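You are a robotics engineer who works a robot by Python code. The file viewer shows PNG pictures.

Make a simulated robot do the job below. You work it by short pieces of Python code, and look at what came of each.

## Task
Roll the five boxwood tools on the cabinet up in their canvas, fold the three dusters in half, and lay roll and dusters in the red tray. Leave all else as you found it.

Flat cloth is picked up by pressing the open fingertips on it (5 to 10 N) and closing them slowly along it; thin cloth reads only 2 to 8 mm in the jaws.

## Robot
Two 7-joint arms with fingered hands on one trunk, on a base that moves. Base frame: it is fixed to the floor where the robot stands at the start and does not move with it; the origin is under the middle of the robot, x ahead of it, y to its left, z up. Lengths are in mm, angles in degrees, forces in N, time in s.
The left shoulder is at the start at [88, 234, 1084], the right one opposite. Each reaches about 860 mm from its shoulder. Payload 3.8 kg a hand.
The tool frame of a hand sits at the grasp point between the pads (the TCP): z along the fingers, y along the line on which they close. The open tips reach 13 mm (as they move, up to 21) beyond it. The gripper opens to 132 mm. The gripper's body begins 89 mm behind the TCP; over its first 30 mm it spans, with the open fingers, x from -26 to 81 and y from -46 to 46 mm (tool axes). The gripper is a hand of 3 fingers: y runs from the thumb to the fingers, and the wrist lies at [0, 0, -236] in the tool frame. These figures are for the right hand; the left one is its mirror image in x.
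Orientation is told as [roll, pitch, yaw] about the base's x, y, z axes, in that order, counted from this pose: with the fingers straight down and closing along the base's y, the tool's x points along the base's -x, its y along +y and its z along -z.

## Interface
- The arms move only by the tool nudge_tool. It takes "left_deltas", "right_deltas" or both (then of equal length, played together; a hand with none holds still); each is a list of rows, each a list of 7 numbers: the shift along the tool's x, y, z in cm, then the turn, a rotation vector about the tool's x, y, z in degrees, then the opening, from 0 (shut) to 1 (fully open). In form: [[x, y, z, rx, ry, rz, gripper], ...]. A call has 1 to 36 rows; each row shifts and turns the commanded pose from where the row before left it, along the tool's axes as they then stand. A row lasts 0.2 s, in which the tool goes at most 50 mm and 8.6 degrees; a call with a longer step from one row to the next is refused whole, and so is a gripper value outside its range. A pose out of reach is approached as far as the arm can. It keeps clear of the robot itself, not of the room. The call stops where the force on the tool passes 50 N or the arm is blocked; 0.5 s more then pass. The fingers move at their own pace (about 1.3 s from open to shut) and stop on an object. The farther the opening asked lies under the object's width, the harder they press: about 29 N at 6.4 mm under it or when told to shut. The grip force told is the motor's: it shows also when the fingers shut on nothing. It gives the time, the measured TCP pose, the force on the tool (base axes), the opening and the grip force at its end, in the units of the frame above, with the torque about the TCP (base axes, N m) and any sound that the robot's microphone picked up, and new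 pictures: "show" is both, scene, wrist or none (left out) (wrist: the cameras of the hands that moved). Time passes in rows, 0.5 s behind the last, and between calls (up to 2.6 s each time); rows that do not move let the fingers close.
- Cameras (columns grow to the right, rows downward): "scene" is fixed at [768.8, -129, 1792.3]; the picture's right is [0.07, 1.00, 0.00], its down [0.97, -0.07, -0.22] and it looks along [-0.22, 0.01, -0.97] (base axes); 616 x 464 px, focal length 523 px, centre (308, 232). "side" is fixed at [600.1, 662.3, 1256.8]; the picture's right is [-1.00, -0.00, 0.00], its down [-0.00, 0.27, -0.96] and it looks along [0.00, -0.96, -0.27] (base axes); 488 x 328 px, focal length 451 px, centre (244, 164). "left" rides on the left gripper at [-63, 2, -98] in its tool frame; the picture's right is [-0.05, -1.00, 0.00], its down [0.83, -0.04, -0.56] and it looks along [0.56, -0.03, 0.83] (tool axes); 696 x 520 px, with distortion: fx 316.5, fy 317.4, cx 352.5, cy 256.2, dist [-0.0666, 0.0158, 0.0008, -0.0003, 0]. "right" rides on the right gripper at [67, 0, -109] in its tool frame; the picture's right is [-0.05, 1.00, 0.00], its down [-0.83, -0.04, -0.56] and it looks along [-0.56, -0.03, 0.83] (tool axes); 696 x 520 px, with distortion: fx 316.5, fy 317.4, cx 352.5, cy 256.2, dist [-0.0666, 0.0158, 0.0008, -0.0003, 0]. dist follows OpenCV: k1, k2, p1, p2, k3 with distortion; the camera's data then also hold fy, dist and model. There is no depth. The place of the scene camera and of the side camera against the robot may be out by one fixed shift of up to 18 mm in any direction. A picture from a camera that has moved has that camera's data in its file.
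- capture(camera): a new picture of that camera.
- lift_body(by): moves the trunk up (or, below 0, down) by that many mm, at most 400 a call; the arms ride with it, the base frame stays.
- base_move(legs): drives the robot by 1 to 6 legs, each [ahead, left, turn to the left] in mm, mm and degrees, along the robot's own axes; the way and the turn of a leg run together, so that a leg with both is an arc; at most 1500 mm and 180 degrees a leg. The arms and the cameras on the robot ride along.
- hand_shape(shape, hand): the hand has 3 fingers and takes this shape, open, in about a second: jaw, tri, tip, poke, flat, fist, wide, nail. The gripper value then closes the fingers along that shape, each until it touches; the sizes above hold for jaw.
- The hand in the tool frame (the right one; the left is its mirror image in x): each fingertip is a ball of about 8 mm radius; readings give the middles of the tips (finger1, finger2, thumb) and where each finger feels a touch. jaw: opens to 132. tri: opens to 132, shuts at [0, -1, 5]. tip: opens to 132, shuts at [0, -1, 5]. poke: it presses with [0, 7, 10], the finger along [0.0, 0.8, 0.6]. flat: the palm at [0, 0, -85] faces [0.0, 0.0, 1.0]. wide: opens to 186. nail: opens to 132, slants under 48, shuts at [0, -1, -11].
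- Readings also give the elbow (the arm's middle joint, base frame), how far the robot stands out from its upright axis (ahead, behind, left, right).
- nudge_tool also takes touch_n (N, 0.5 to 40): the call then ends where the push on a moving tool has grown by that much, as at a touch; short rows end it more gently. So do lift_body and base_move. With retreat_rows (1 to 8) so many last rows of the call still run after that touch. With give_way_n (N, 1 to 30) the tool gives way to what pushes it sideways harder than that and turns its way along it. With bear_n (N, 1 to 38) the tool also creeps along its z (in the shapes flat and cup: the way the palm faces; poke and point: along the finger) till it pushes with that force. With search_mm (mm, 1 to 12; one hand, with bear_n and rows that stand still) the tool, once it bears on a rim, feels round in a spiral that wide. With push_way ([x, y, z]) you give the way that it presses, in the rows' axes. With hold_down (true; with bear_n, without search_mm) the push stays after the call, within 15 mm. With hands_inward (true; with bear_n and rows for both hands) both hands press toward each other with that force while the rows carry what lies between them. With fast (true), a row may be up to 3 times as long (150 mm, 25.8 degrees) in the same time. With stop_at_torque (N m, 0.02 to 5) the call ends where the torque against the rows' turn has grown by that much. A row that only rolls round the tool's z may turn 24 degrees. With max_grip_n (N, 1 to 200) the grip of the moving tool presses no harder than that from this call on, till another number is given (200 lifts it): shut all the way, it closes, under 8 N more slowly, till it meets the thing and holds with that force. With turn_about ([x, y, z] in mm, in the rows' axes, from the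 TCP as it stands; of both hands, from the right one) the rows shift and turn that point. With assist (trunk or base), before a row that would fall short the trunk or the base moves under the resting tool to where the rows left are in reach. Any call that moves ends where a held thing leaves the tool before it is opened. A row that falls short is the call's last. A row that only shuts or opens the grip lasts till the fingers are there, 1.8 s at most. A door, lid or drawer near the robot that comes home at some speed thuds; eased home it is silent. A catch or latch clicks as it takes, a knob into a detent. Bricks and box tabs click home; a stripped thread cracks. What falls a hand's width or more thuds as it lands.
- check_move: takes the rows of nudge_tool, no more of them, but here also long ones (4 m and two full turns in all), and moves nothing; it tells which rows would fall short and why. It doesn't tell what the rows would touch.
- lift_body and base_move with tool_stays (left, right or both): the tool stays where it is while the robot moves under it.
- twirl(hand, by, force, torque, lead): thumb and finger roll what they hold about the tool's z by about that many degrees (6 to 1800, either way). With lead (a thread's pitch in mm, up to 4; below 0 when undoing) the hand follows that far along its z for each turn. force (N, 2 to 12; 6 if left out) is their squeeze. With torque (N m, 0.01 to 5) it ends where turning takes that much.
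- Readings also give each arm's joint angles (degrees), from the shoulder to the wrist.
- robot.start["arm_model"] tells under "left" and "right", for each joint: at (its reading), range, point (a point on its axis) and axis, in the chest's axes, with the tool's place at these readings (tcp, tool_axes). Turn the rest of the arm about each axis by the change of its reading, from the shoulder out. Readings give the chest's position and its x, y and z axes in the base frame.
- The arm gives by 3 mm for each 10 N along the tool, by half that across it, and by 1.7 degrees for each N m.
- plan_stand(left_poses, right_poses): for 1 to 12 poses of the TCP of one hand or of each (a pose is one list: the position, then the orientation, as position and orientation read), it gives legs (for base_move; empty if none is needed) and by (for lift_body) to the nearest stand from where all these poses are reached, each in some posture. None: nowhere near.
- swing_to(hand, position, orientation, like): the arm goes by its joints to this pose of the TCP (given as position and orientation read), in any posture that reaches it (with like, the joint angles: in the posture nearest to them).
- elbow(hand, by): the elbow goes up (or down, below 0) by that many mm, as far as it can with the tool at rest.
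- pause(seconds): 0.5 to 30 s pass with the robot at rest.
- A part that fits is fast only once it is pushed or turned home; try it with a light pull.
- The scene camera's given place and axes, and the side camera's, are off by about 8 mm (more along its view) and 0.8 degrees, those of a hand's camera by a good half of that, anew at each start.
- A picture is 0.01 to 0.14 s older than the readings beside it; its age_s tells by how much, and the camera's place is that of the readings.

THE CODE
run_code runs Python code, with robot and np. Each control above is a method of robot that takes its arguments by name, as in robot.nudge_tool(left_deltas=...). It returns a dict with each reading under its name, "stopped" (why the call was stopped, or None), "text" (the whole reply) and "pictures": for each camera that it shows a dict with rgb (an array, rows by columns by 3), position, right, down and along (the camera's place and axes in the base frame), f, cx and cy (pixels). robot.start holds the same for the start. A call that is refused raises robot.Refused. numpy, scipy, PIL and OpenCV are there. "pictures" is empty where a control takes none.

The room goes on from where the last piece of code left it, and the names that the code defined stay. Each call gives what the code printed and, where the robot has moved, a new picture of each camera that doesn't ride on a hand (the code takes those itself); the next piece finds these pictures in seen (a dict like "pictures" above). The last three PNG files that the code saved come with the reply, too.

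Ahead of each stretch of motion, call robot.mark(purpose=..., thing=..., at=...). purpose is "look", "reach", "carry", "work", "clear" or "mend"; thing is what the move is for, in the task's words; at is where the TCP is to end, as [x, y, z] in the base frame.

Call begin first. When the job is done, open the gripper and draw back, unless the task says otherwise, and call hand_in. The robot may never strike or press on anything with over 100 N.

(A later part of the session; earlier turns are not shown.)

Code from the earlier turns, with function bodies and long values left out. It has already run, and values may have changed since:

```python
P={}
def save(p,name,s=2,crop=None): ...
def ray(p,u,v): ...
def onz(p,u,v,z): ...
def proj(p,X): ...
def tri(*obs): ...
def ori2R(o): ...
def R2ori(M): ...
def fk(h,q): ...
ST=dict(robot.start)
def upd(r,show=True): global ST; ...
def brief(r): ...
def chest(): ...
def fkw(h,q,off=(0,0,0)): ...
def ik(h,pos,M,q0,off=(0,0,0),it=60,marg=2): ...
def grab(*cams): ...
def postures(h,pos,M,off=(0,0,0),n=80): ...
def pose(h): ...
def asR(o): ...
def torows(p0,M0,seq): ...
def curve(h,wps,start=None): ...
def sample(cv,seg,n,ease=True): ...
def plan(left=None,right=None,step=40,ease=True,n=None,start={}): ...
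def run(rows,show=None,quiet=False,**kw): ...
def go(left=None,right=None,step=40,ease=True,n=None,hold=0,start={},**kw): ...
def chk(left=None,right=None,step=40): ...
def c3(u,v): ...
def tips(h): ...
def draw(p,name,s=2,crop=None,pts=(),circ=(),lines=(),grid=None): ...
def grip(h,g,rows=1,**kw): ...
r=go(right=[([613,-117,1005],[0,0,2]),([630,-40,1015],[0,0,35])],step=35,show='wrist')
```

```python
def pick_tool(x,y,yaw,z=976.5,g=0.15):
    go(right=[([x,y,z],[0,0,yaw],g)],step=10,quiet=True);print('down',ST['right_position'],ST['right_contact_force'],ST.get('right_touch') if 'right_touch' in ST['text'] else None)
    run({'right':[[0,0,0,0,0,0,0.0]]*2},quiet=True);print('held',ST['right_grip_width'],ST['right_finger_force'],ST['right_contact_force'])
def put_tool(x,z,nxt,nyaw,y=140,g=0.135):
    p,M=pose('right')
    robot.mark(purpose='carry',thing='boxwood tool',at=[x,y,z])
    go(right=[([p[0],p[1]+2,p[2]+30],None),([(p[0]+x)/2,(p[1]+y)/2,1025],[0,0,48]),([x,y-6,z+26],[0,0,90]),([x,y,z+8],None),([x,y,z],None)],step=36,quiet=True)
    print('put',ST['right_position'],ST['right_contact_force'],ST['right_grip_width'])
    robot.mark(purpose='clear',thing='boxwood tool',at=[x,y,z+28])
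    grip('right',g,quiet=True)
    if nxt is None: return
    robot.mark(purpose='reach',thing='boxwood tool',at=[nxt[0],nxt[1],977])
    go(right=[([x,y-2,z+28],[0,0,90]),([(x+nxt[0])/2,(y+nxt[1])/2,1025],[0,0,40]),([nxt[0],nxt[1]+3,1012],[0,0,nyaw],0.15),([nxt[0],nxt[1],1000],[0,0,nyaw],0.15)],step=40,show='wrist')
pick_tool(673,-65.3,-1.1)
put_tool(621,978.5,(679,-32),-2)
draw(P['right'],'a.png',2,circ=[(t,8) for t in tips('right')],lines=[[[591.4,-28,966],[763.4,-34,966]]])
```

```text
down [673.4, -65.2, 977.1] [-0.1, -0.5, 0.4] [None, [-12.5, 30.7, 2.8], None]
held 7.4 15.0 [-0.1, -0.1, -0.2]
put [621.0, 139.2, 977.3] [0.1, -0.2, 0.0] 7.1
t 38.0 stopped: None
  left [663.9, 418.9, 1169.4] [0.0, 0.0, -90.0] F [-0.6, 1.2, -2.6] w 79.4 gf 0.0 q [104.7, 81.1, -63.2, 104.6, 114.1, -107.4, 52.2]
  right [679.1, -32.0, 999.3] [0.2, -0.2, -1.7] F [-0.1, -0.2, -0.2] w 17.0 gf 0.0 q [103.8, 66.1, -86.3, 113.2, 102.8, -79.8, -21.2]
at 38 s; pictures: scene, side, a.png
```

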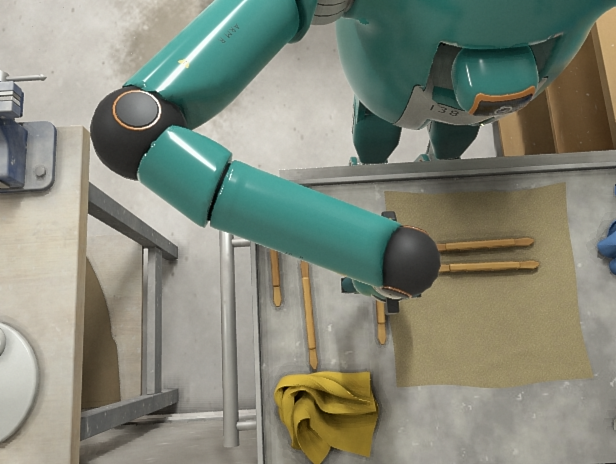

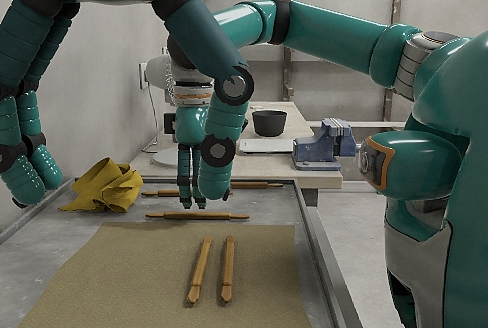

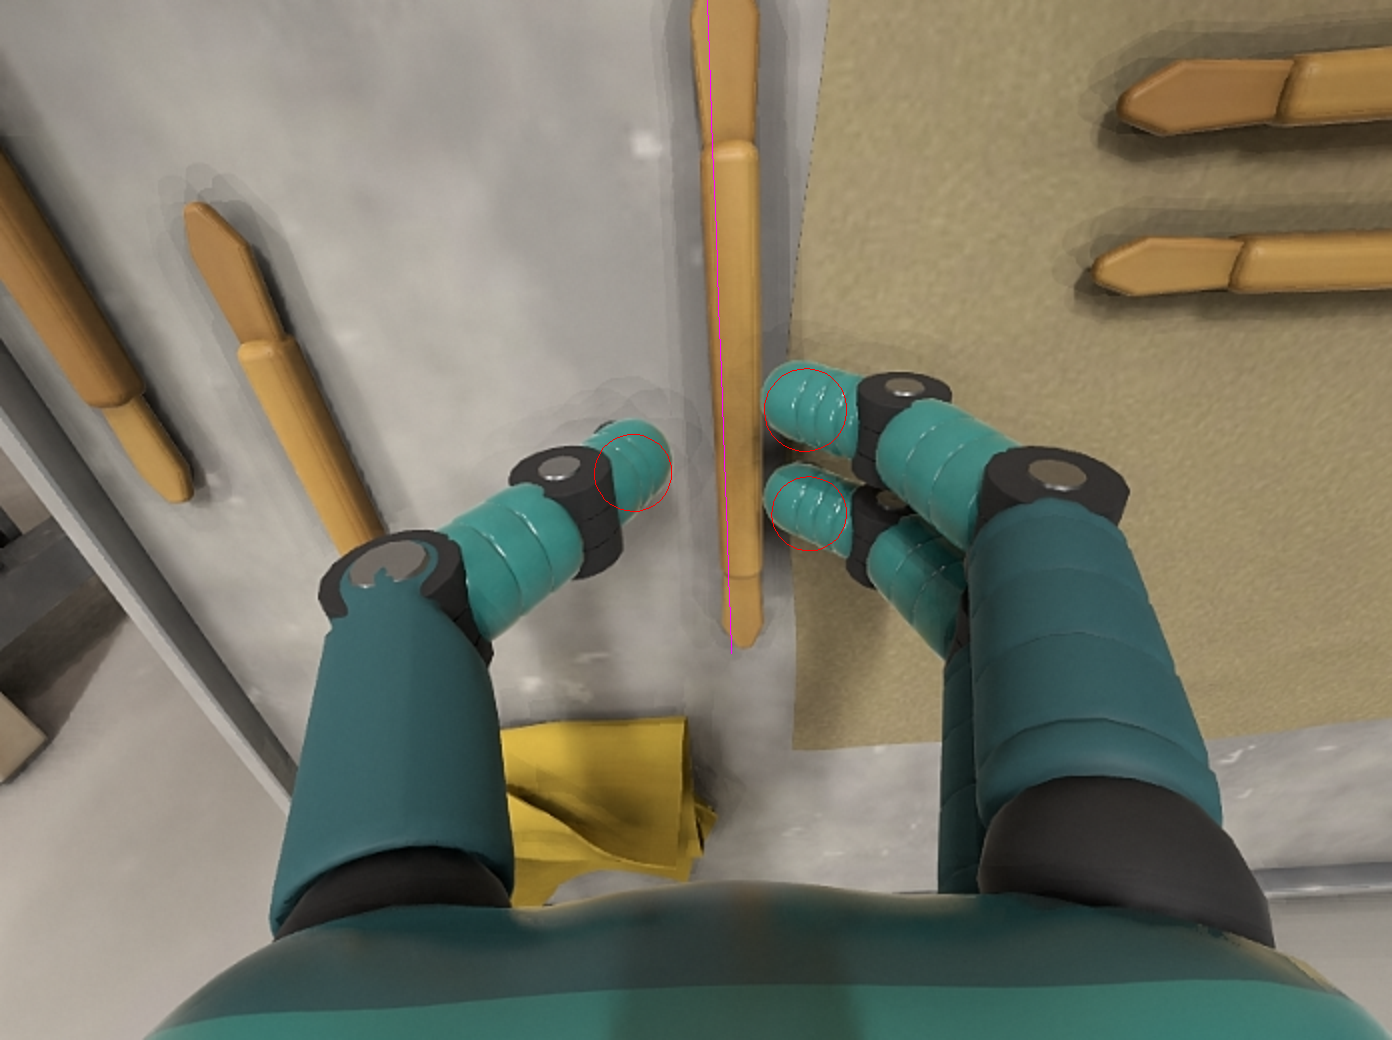

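```python
p=P['right']
print('t5',onz(p,733/2,150/2,971).round(1),onz(p,743/2,576/2,971).round(1))
print('B',onz(p,1120/2,108/2,968).round(1),onz(p,1385/2,85/2,970).round(1),'A',onz(p,1093/2,271/2,968).round(1),onz(p,1385/2,258/2,970).round(1))
print('t2',onz(p,193/2,203/2,966).round(1),onz(p,268/2,346/2,971).round(1))
pick_tool(679,-27.3,-2,z=978)
robot.mark(purpose='carry',thing='boxwood tool',at=[636,140,990])
p_,M=pose('right')
go(right=[([679,-25,1008],None),([660,55,1025],[0,0,48]),([637,134,1012],[0,0,90]),([636,140,1002],None)],step=36,show='wrist')
draw(P['right'],'a.png',2,circ=[(t,8) for t in tips('right')],lines=[[[653,50,968],[653,230,968]],[[618,50,968],[618,230,968]]])
```

```text
t5 [623.2 -25.1 971. ] [728.1 -28.5 971. ]
B [620.8  50.2 968. ] [619.8  99.6 970. ] A [651.8  52.1 968. ] [652.2 116.2 970. ]
t2 [ 621.7 -138.9  966. ] [ 652.  -132.8  971. ]
down [678.8, -27.4, 978.2] [-0.2, -0.1, 0.2] None
held 6.4 14.8 [-0.1, 0.0, 0.0]
t 44.0 stopped: None
  left [663.8, 418.8, 1169.8] [0.0, 0.0, -90.1] F [-0.8, 1.5, -2.7] w 79.4 gf 0.1 q [104.4, 80.9, -63.3, 104.5, 114.0, -107.3, 52.1]
  right [636.4, 139.8, 1002.5] [0.3, -0.1, 89.9] F [0.1, -0.3, 0.2] w 6.4 gf 14.8 q [104.9, 38.5, -78.2, 106.5, 100.8, -84.6, -90.6]
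at 44 s; pictures: scene, side, a.png
```

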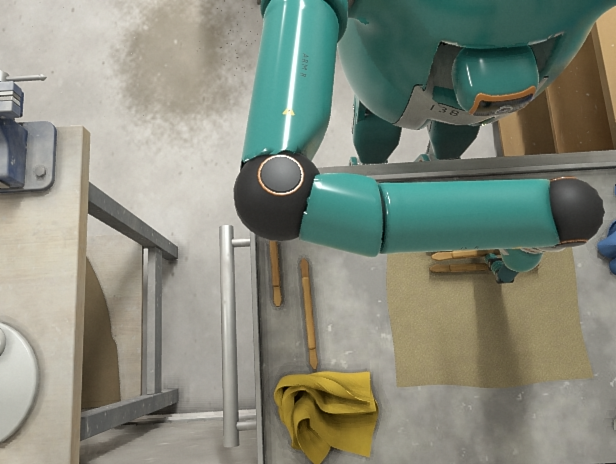

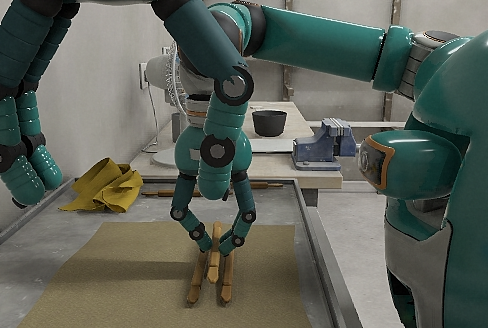

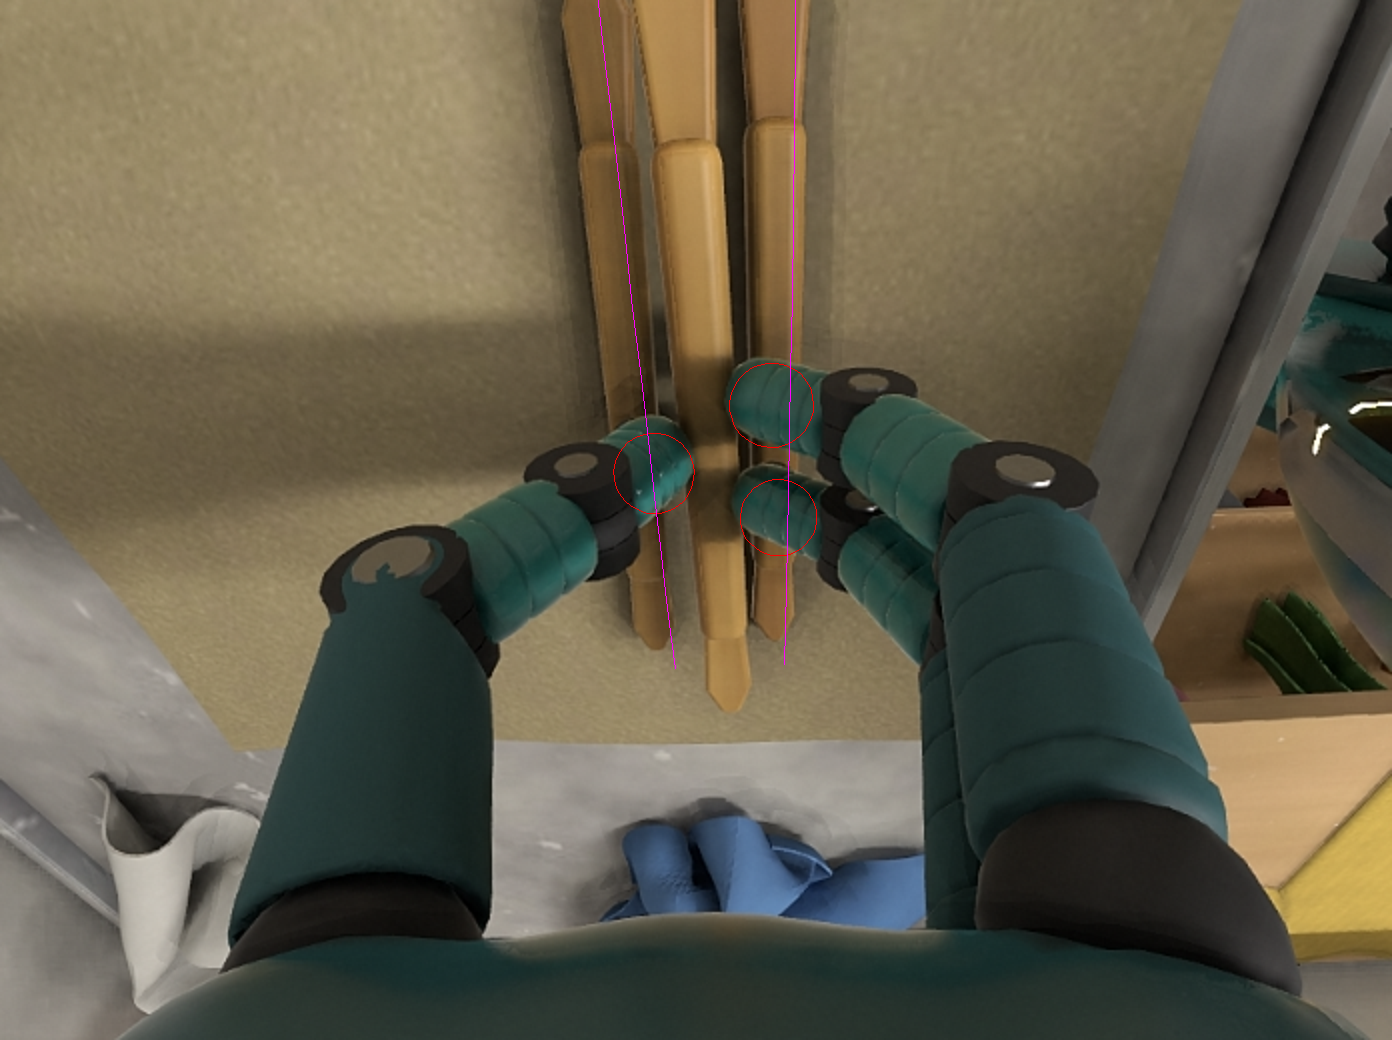

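```python
go(right=[([638.5,139,990],[0,0,89.5])],step=8,quiet=True);print(ST['right_position'],ST['right_contact_force'])
robot.mark(purpose='work',thing='boxwood tools',at=[638.5,139,979])
grip('right',0.44,quiet=True)
go(right=[([638.5,139,979.3],None)],step=8,quiet=True);print(ST['right_position'],ST['right_contact_force'],ST['right_grip_width'])
run({'right':[[0,0,0,0,0,0,g] for g in(0.36,0.3,0.262)]},show='wrist',quiet=True);print(ST['right_grip_width'],ST['right_finger_force'],ST['right_contact_force'])
draw(P['right'],'a.png',1.5)
robot.mark(purpose='reach',thing='boxwood tool',at=[709,-135,977])
go(right=[([638.5,139,990],None,0.33),([642,130,1012],[0,0,86],0.3),([690,-40,1030],[0,0,30],0.2),([707,-130,1014],[0,0,2],0.19),([708,-135,1000],None)],step=42,show='wrist')
draw(P['right'],'b.png',2,circ=[(t,8) for t in tips('right')],lines=[[[621.7,-138.9,966],[792,-134.3,966]]])
```

```text
[637.9, 139.6, 989.8] [0.1, 0.0, 0.1]
[638.6, 138.5, 979.5] [0.2, -0.2, 0.4] 58.0
35.9 0.1 [0.1, -0.3, 1.1]
t 52.2 stopped: None
  left [663.8, 418.7, 1169.9] [0.0, 0.0, -90.0] F [-0.8, 1.6, -2.8] w 79.4 gf 0.1 q [104.3, 80.9, -63.4, 104.5, 114.0, -107.2, 52.1]
  right [707.4, -136.4, 999.8] [0.0, 0.1, 2.0] F [0.0, 0.0, 0.0] w 24.6 gf 0.0 q [98.0, 77.0, -85.0, 106.6, 102.5, -81.9, -43.1]
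at 52 s; pictures: scene, side, a.png, b.png
```

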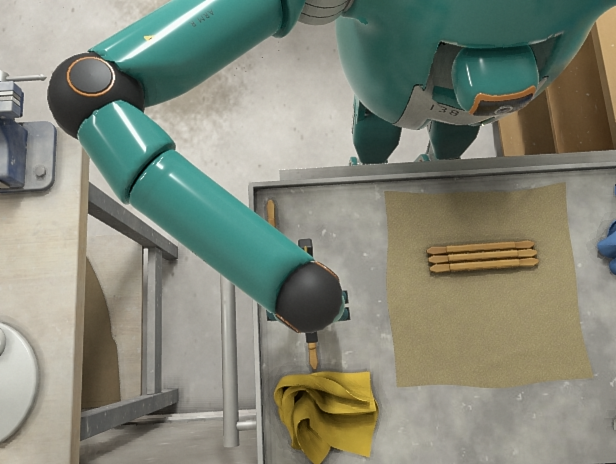

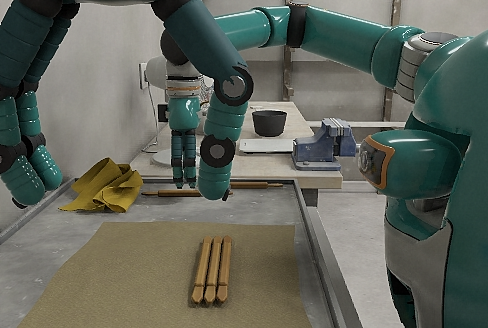

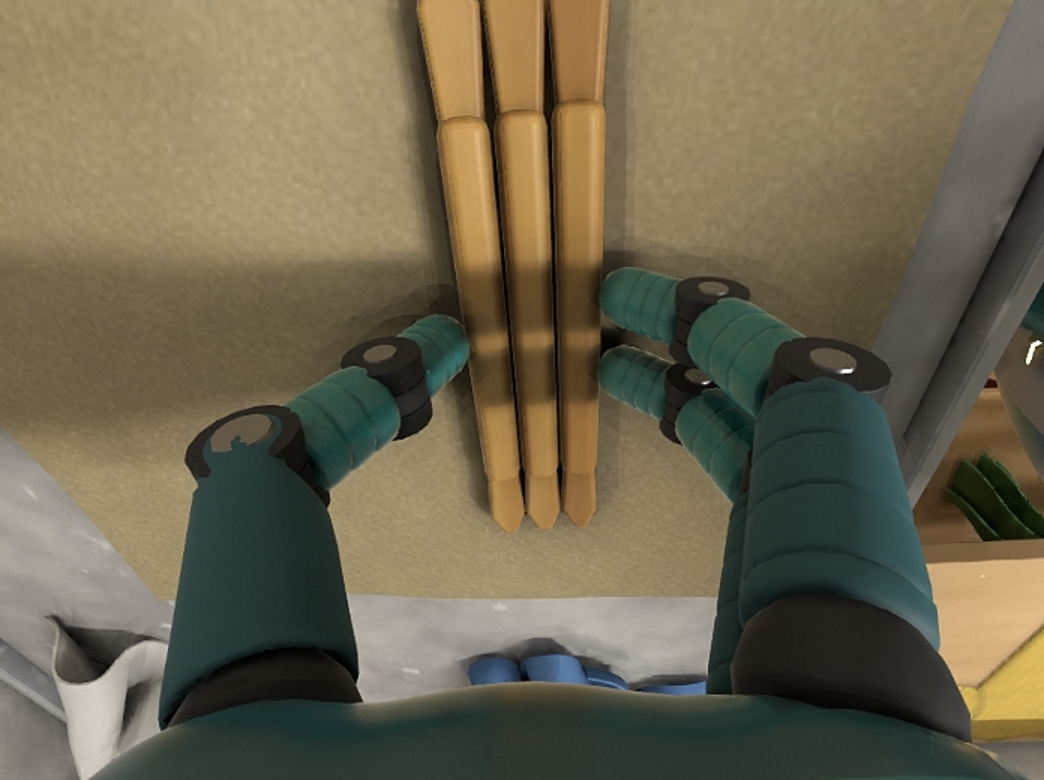

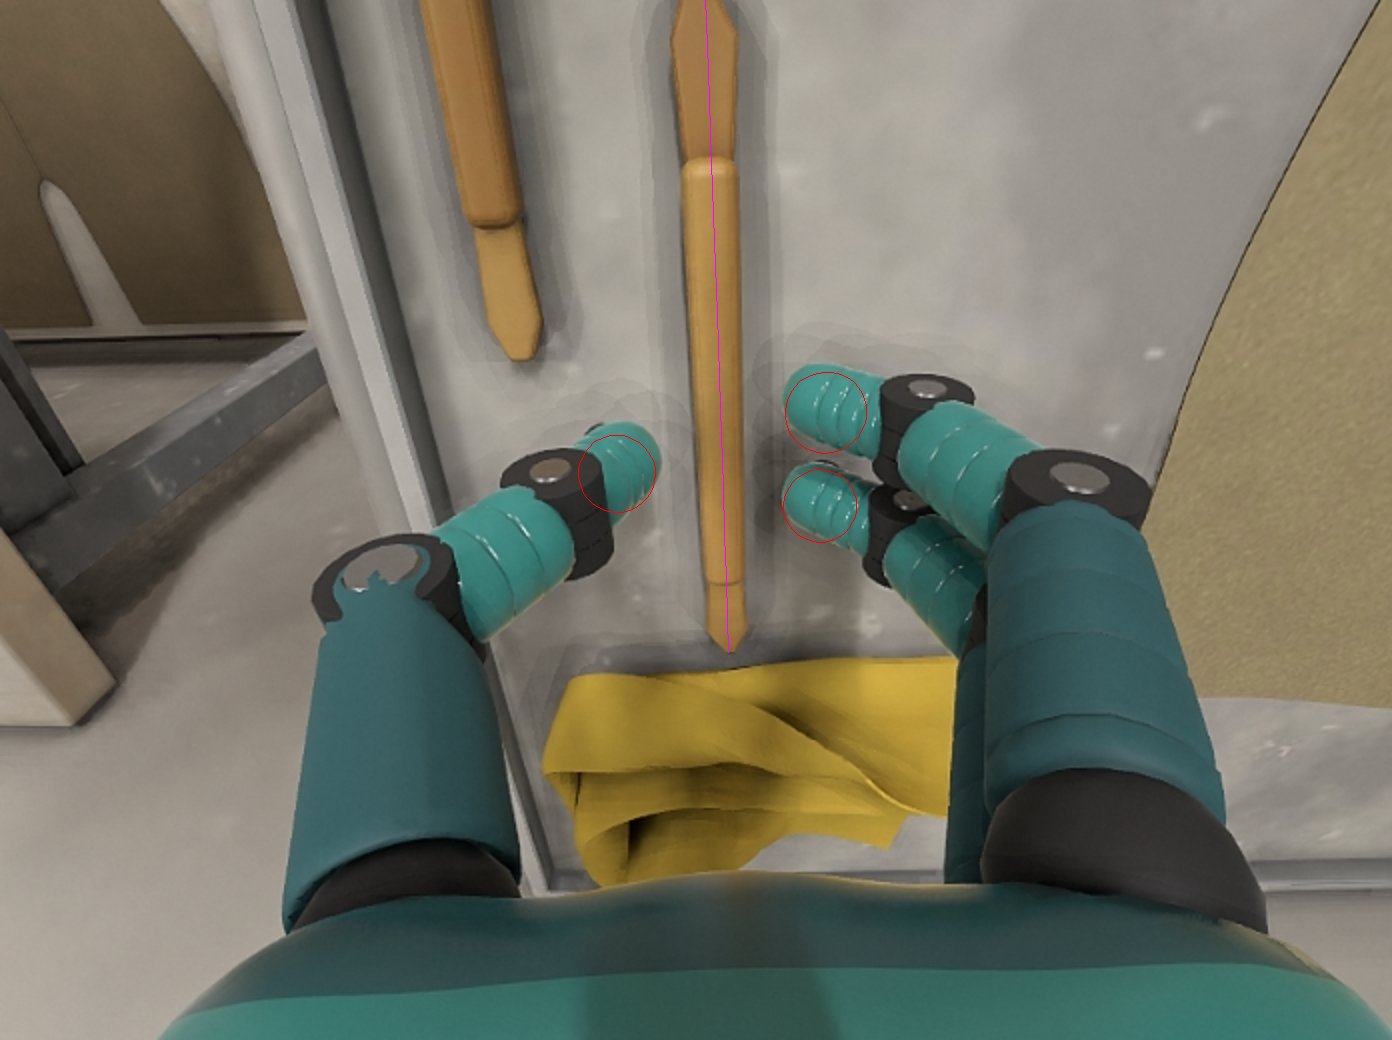

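```python
pick_tool(708,-136.5,2,g=0.17)
put_tool(646,990.5,(612,-183),1.3,y=139)
draw(P['right'],'a.png',2,circ=[(t,8) for t in tips('right')],lines=[[[524.9,-186.2,966],[694.9,-182.2,966]],[[530,-208.5,972],[700,-208.5,972]]])
```

```text
down [707.3, -135.1, 977.0] [-0.3, 0.2, 1.1] [None, [-13.9, 18.0, 14.4], None]
held 8.3 15.3 [0.2, -0.1, 0.4]
put [644.9, 138.9, 989.1] [0.2, -0.1, 0.1] 8.3
t 63.0 stopped: None
  left [663.9, 418.9, 1169.8] [0.0, 0.0, -90.0] F [-0.5, 1.7, -2.4] w 79.4 gf 0.0 q [104.8, 81.1, -63.1, 104.6, 114.2, -107.5, 52.3]
  right [612.3, -183.4, 1000.0] [0.0, 0.0, 1.0] F [-0.1, -0.1, -0.1] w 17.7 gf 0.1 q [95.6, 96.0, -83.5, 126.7, 102.6, -80.1, -41.2]
at 63 s; pictures: scene, side, a.png
```

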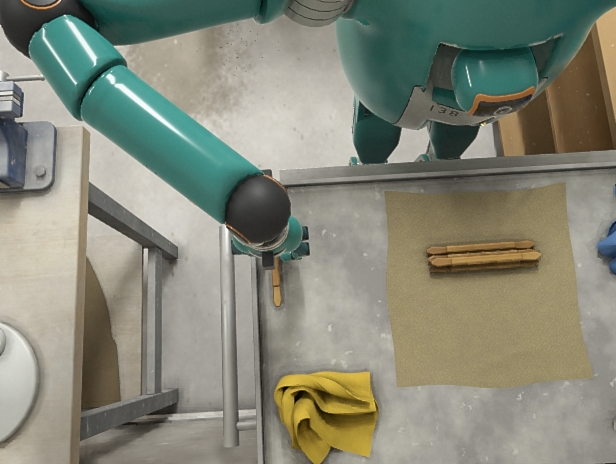

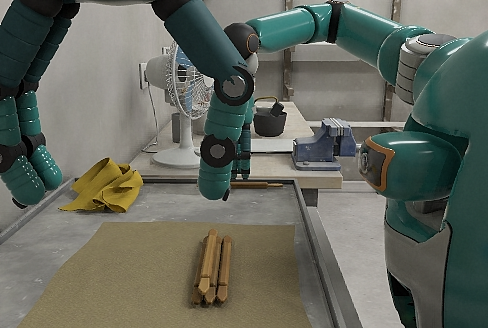

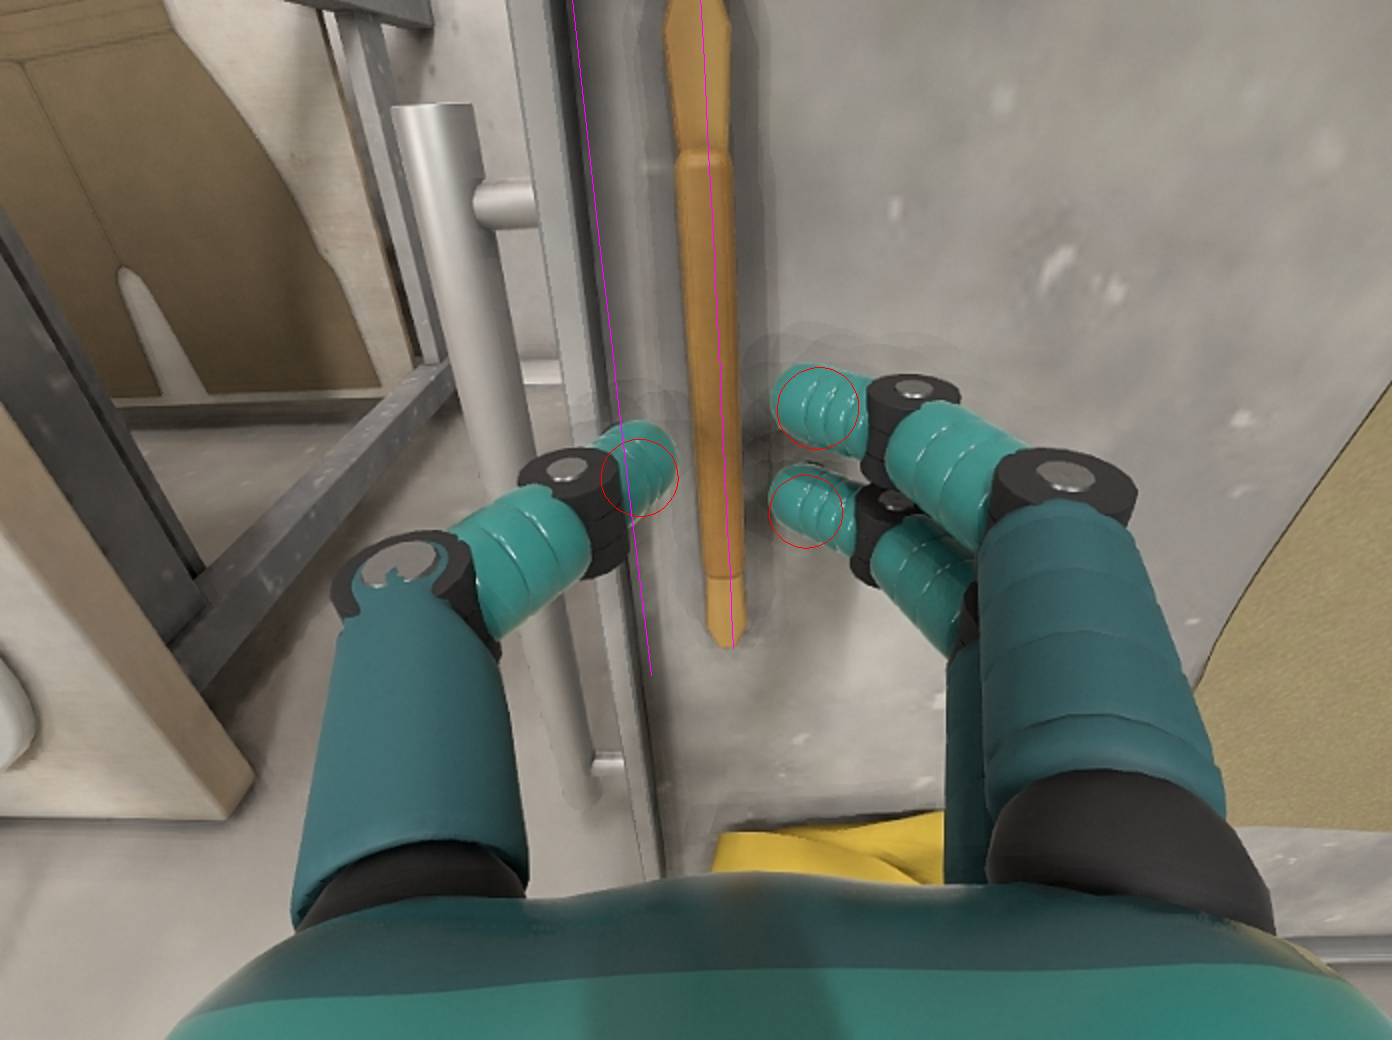

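```python
pick_tool(612,-184.5,1.2,z=977)
robot.mark(purpose='carry',thing='boxwood tool',at=[631,139,1000])
go(right=[([612,-180,1008],None),([622,-20,1030],[0,0,48]),([631,130,1020],[0,0,89]),([631,139,1010],[0,0,89.5])],step=42,show='wrist')
draw(P['right'],'a.png',2,circ=[(t,8) for t in tips('right')],lines=[[[645,50,984],[645,230,984]],[[626,50,972],[626,230,972]]])
D6,=grab('side');draw(D6,'b.png',8,(150,200,280,328))
```

```text
down [611.4, -184.0, 977.4] [0.0, -0.2, 0.1] None
held 8.3 15.0 [-0.2, -0.2, 0.1]
t 68.6 stopped: None
  left [663.7, 418.8, 1170.0] [0.1, 0.0, -90.0] F [-0.5, 1.6, -2.5] w 79.4 gf 0.0 q [104.8, 81.1, -63.1, 104.6, 114.2, -107.5, 52.3]
  right [631.4, 139.5, 1009.3] [0.2, 0.1, 89.2] F [0.0, -0.1, 0.1] w 8.3 gf 14.6 q [107.2, 39.2, -78.9, 107.6, 102.3, -84.1, -89.1]
at 69 s; pictures: scene, side, a.png, b.png
```

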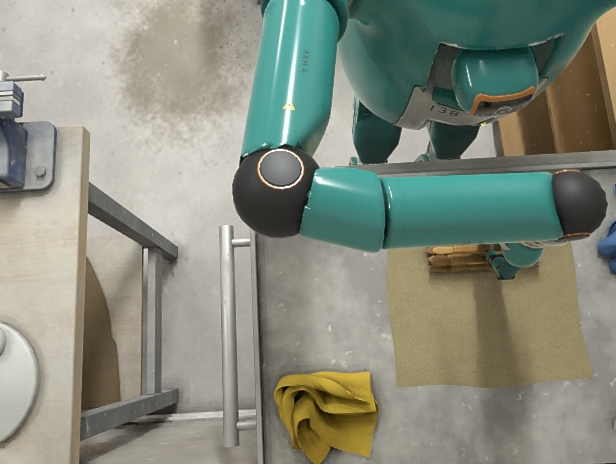

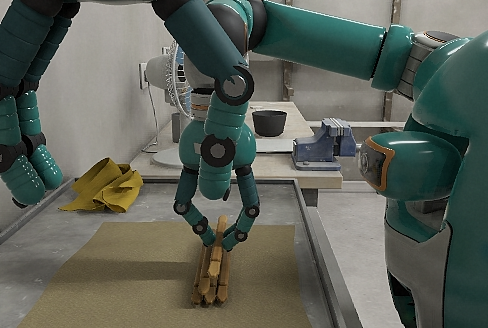

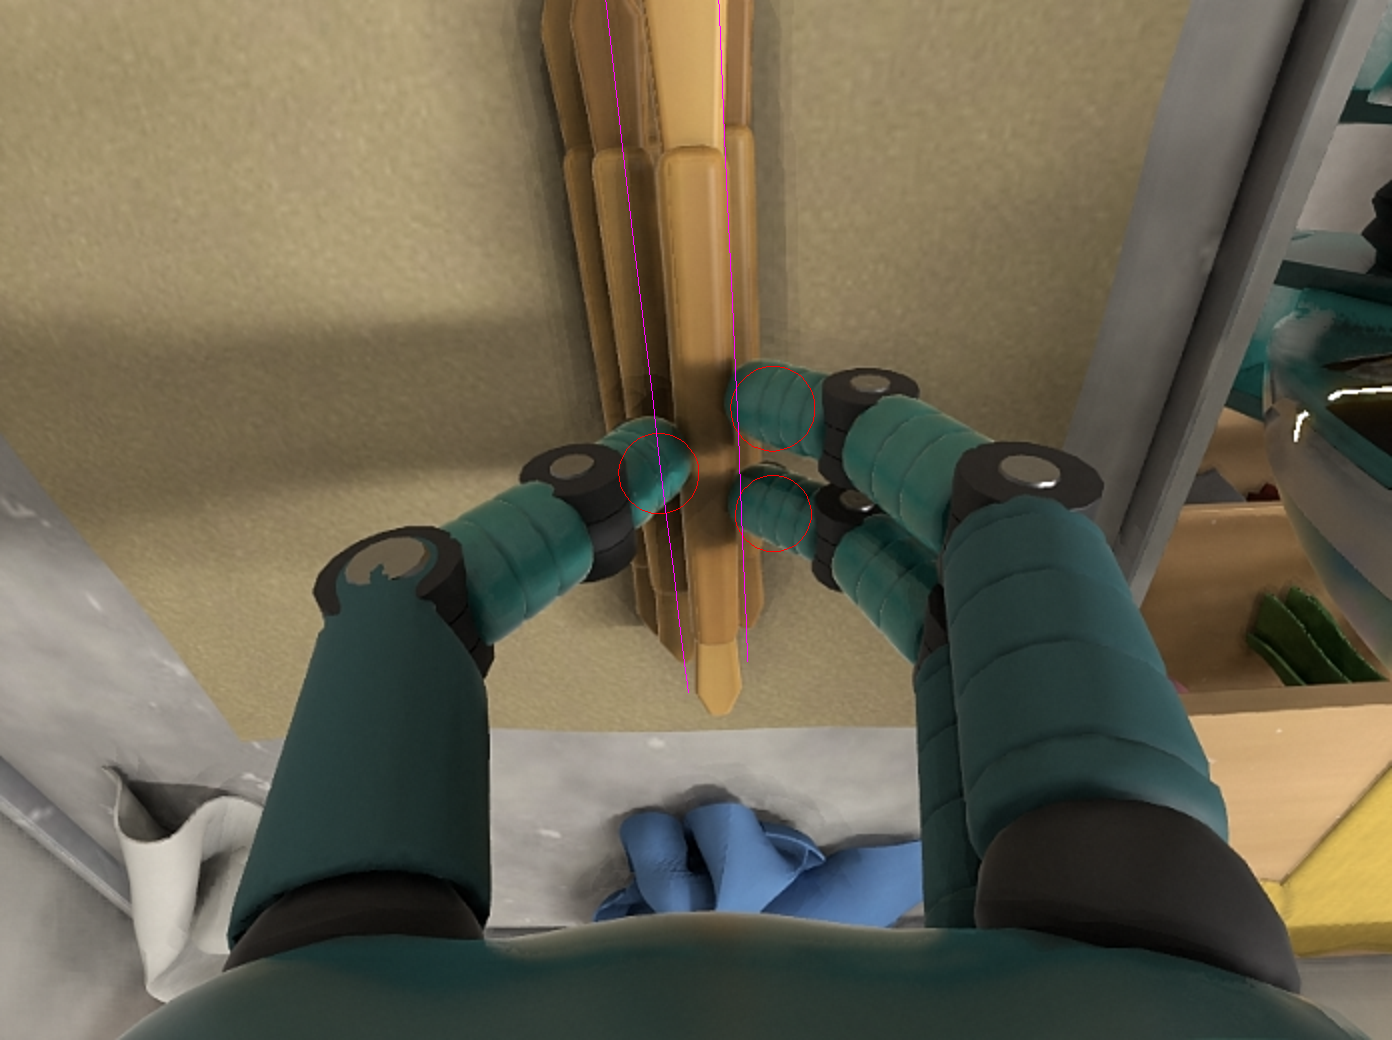

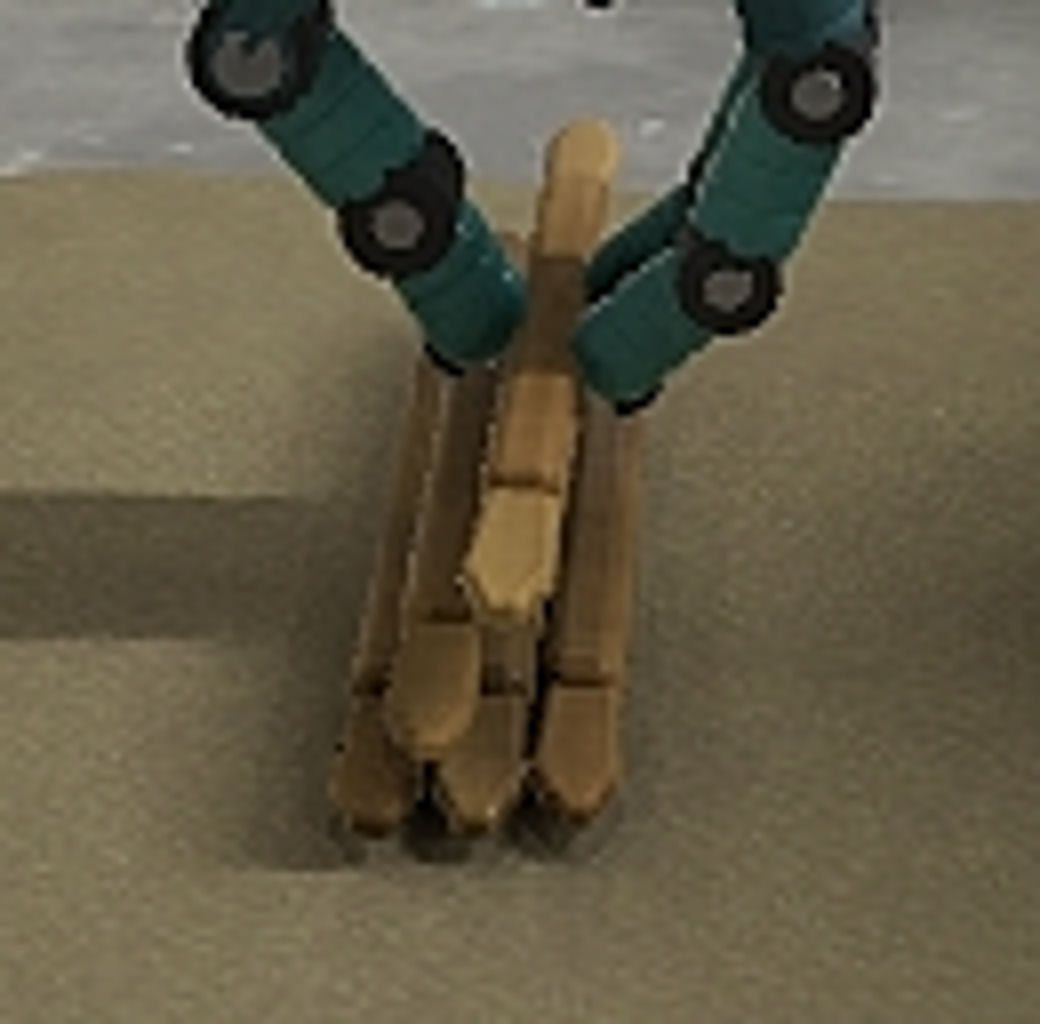

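```python
go(right=[([632,139,1000.5],[0,0,89.5])],step=6,quiet=True);print(ST['right_position'],ST['right_contact_force'])
robot.mark(purpose='clear',thing='boxwood tool',at=[632,139,1000])
grip('right',0.16,quiet=True)
chk(right=[([630,130,1025],[0,0,85]),([570,50,1030],[0,0,10]),([547,25,1005],[0,0,-45]),([547,25,976],[0,0,-45])],left=[([640,400,1140],[0,0,-95]),([580,310,1060],[0,0,-120]),([551,267,1005],[0,0,-135]),([551,267,976],[0,0,-135])])
D6,=grab('side');draw(D6,'b.png',8,(150,200,280,328))
```

```text
[632.9, 138.7, 1000.6] [0.1, -0.1, 0.1]
every row is in reach
left fingertips at the last pose, as now bent (base frame): [[576.0, 225.0, 971.0], [593.0, 242.0, 971.0], [517.0, 302.0, 972.0]]
right fingertips at the last pose, as now bent (base frame): [[551.0, 46.0, 971.0], [569.0, 30.0, 970.0], [534.0, 11.0, 972.0]]
at 71 s; pictures: scene, side, b.png
```

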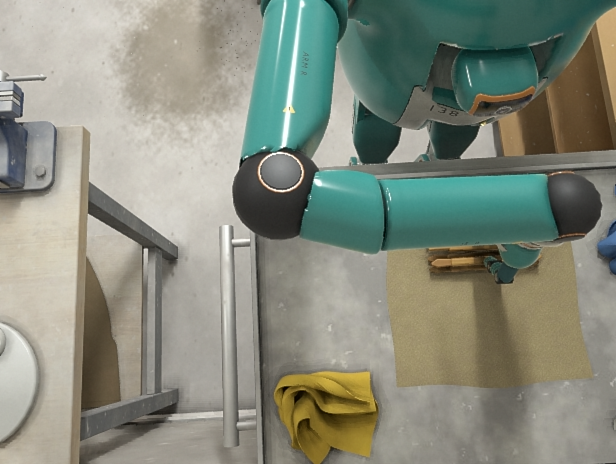

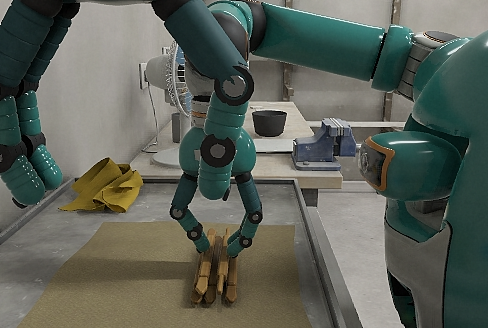

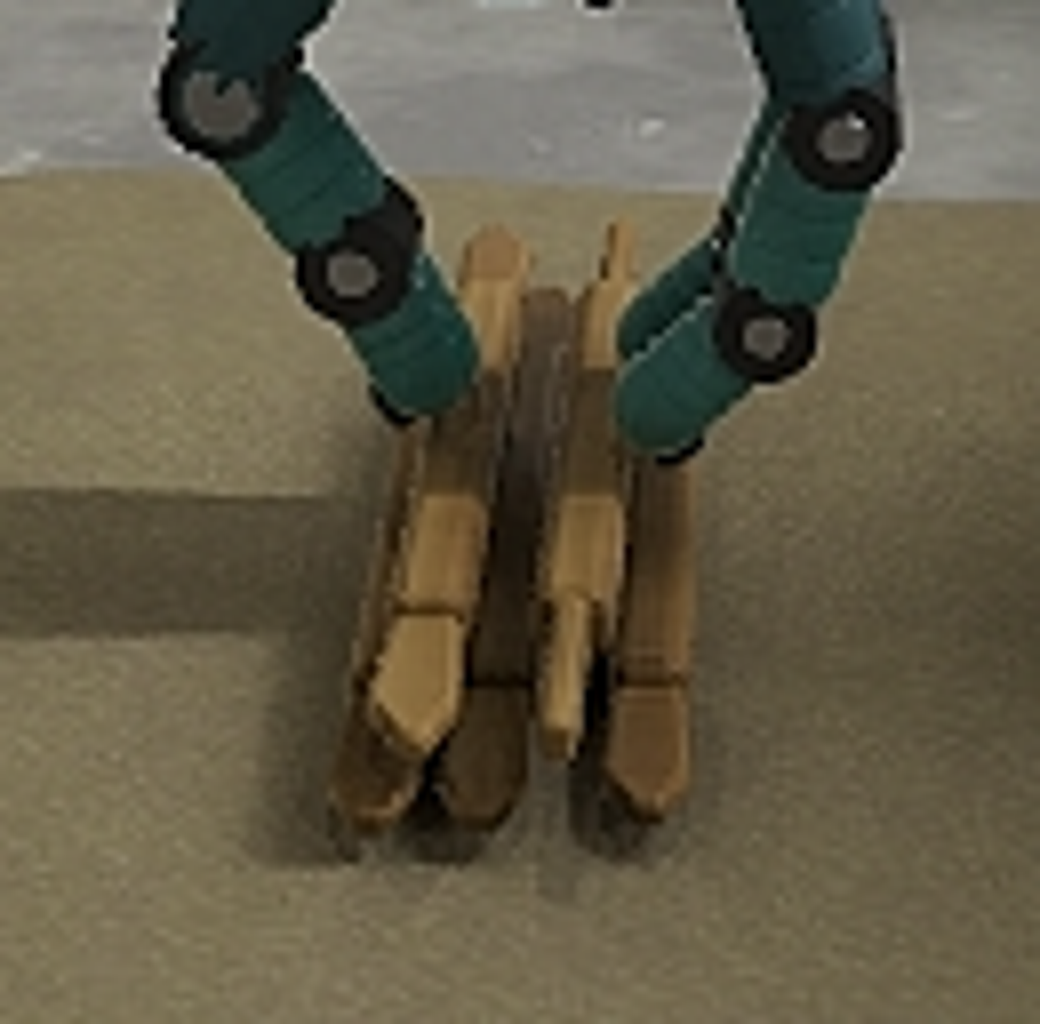

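```python
robot.mark(purpose='reach',thing='canvas',at=[547,25,977])
go(right=[([632,135,1025],[0,0,86],0.2),([575,55,1030],[0,0,10],0.3),([549,27,1015],[0,0,-45],0.3),([547,25,1000],[0,0,-45])],
   left=[([655,410,1160],[0,0,-92],0.55),([585,315,1075],[0,0,-118],0.35),([553,270,1018],[0,0,-135],0.3),([551,267,1000],[0,0,-135])],step=42,show='wrist')
draw(P['right'],'a.png',1.5,circ=[(t,8) for t in tips('right')],pts=[[522.5,0,962]])
draw(P['left'],'b.png',1.5,circ=[(t,8) for t in tips('left')],pts=[[526,290,962]])
```

```text
t 75.6 stopped: None
  left [551.0, 266.9, 999.2] [0.0, 0.1, -135.3] F [-0.8, 2.5, -3.3] w 40.2 gf 0.1 q [93.6, 61.8, -68.3, 137.4, 99.6, -88.0, 50.8]
  right [546.5, 24.4, 999.4] [-0.1, 0.0, -44.9] F [0.1, 0.1, 0.2] w 37.3 gf 0.0 q [114.0, 61.9, -90.7, 137.2, 103.8, -72.0, 49.8]
at 76 s; pictures: scene, side, a.png, b.png
```

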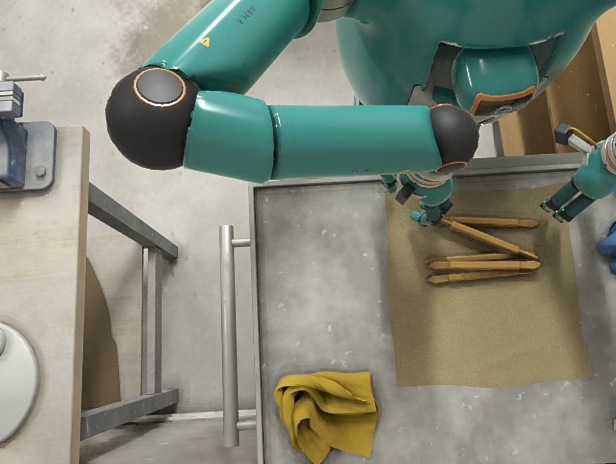

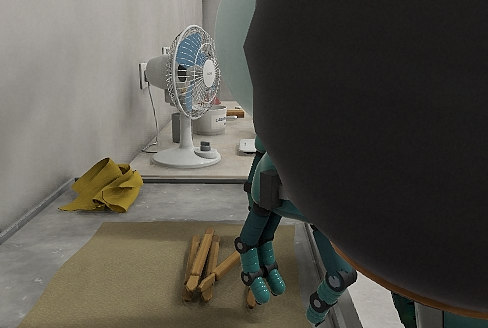

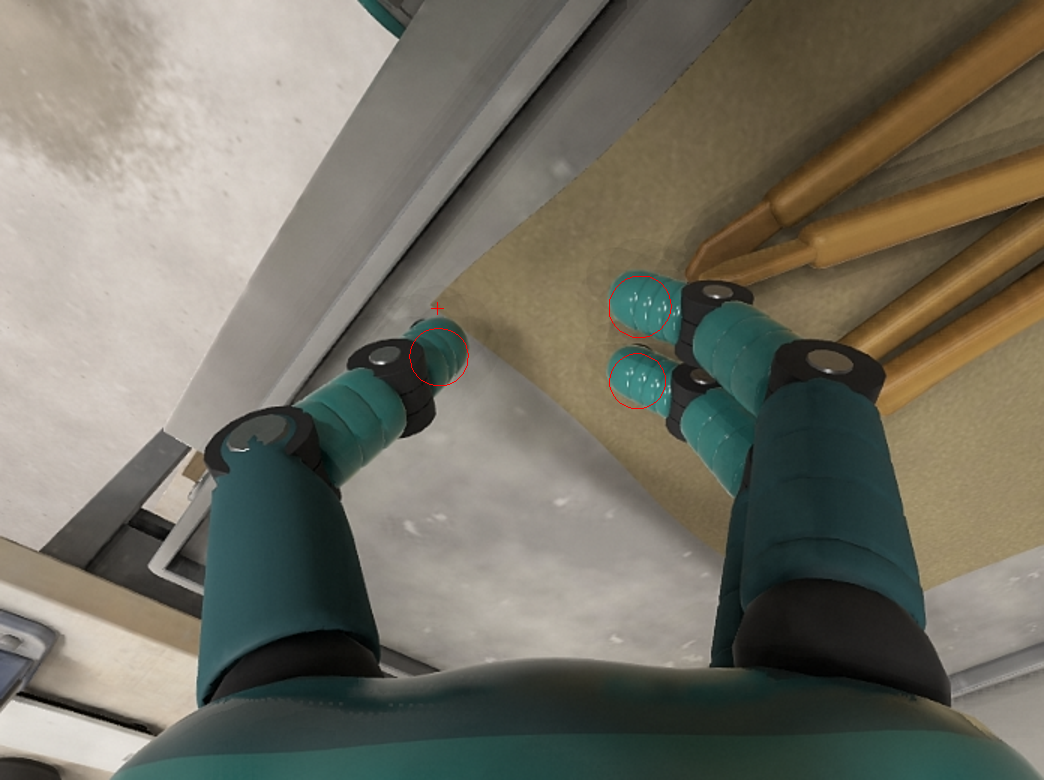

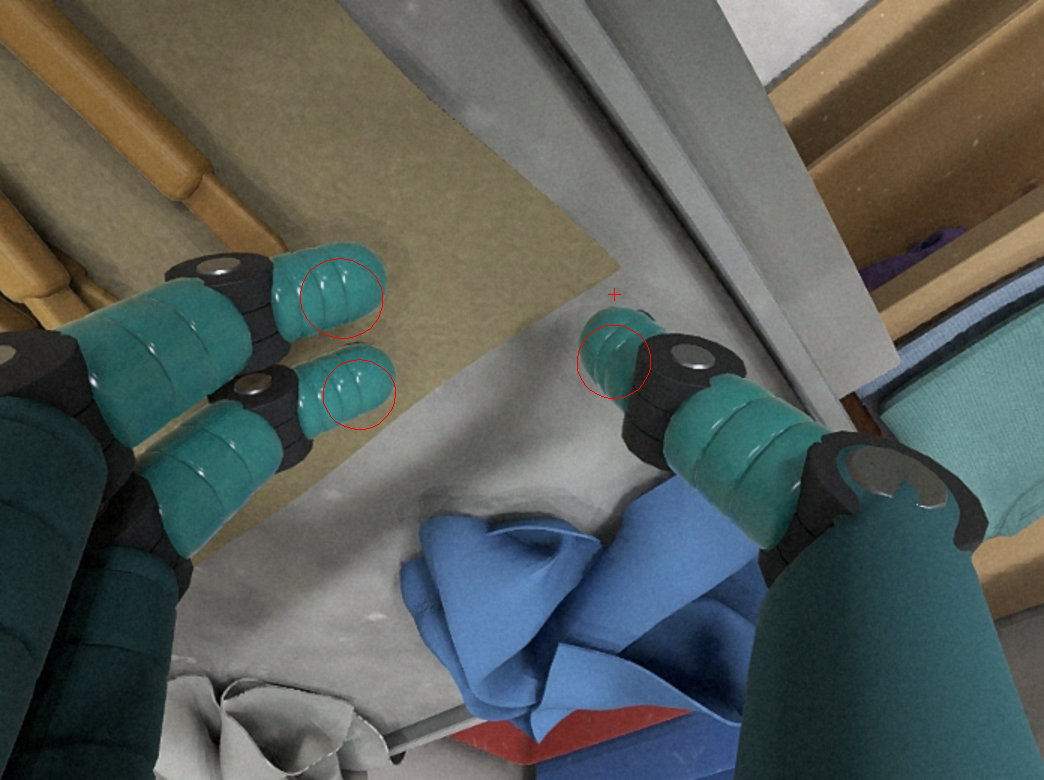

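```python
S6,D6=grab('scene','side')
draw(S6,'a.png',7,(400,190,580,310));draw(D6,'b.png',8,(160,210,300,328))
for nm,uv in dict(n1=(438,220),n2=(538,223),d2=(537,258),m1=(427,265),m2=(541,265),f1=(428,280),f2=(535,268)).items(): print(nm,(onz(S6,*uv,968)+[0,-15,0]).round())
```

```text
n1 [576.  81. 968.]
n2 [592. 242. 968.]
d2 [649. 231. 968.]
m1 [648.  54. 968.]
m2 [660. 235. 968.]
f1 [672.  53. 968.]
f2 [665. 225. 968.]
at 78 s; pictures: a.png, b.png
```

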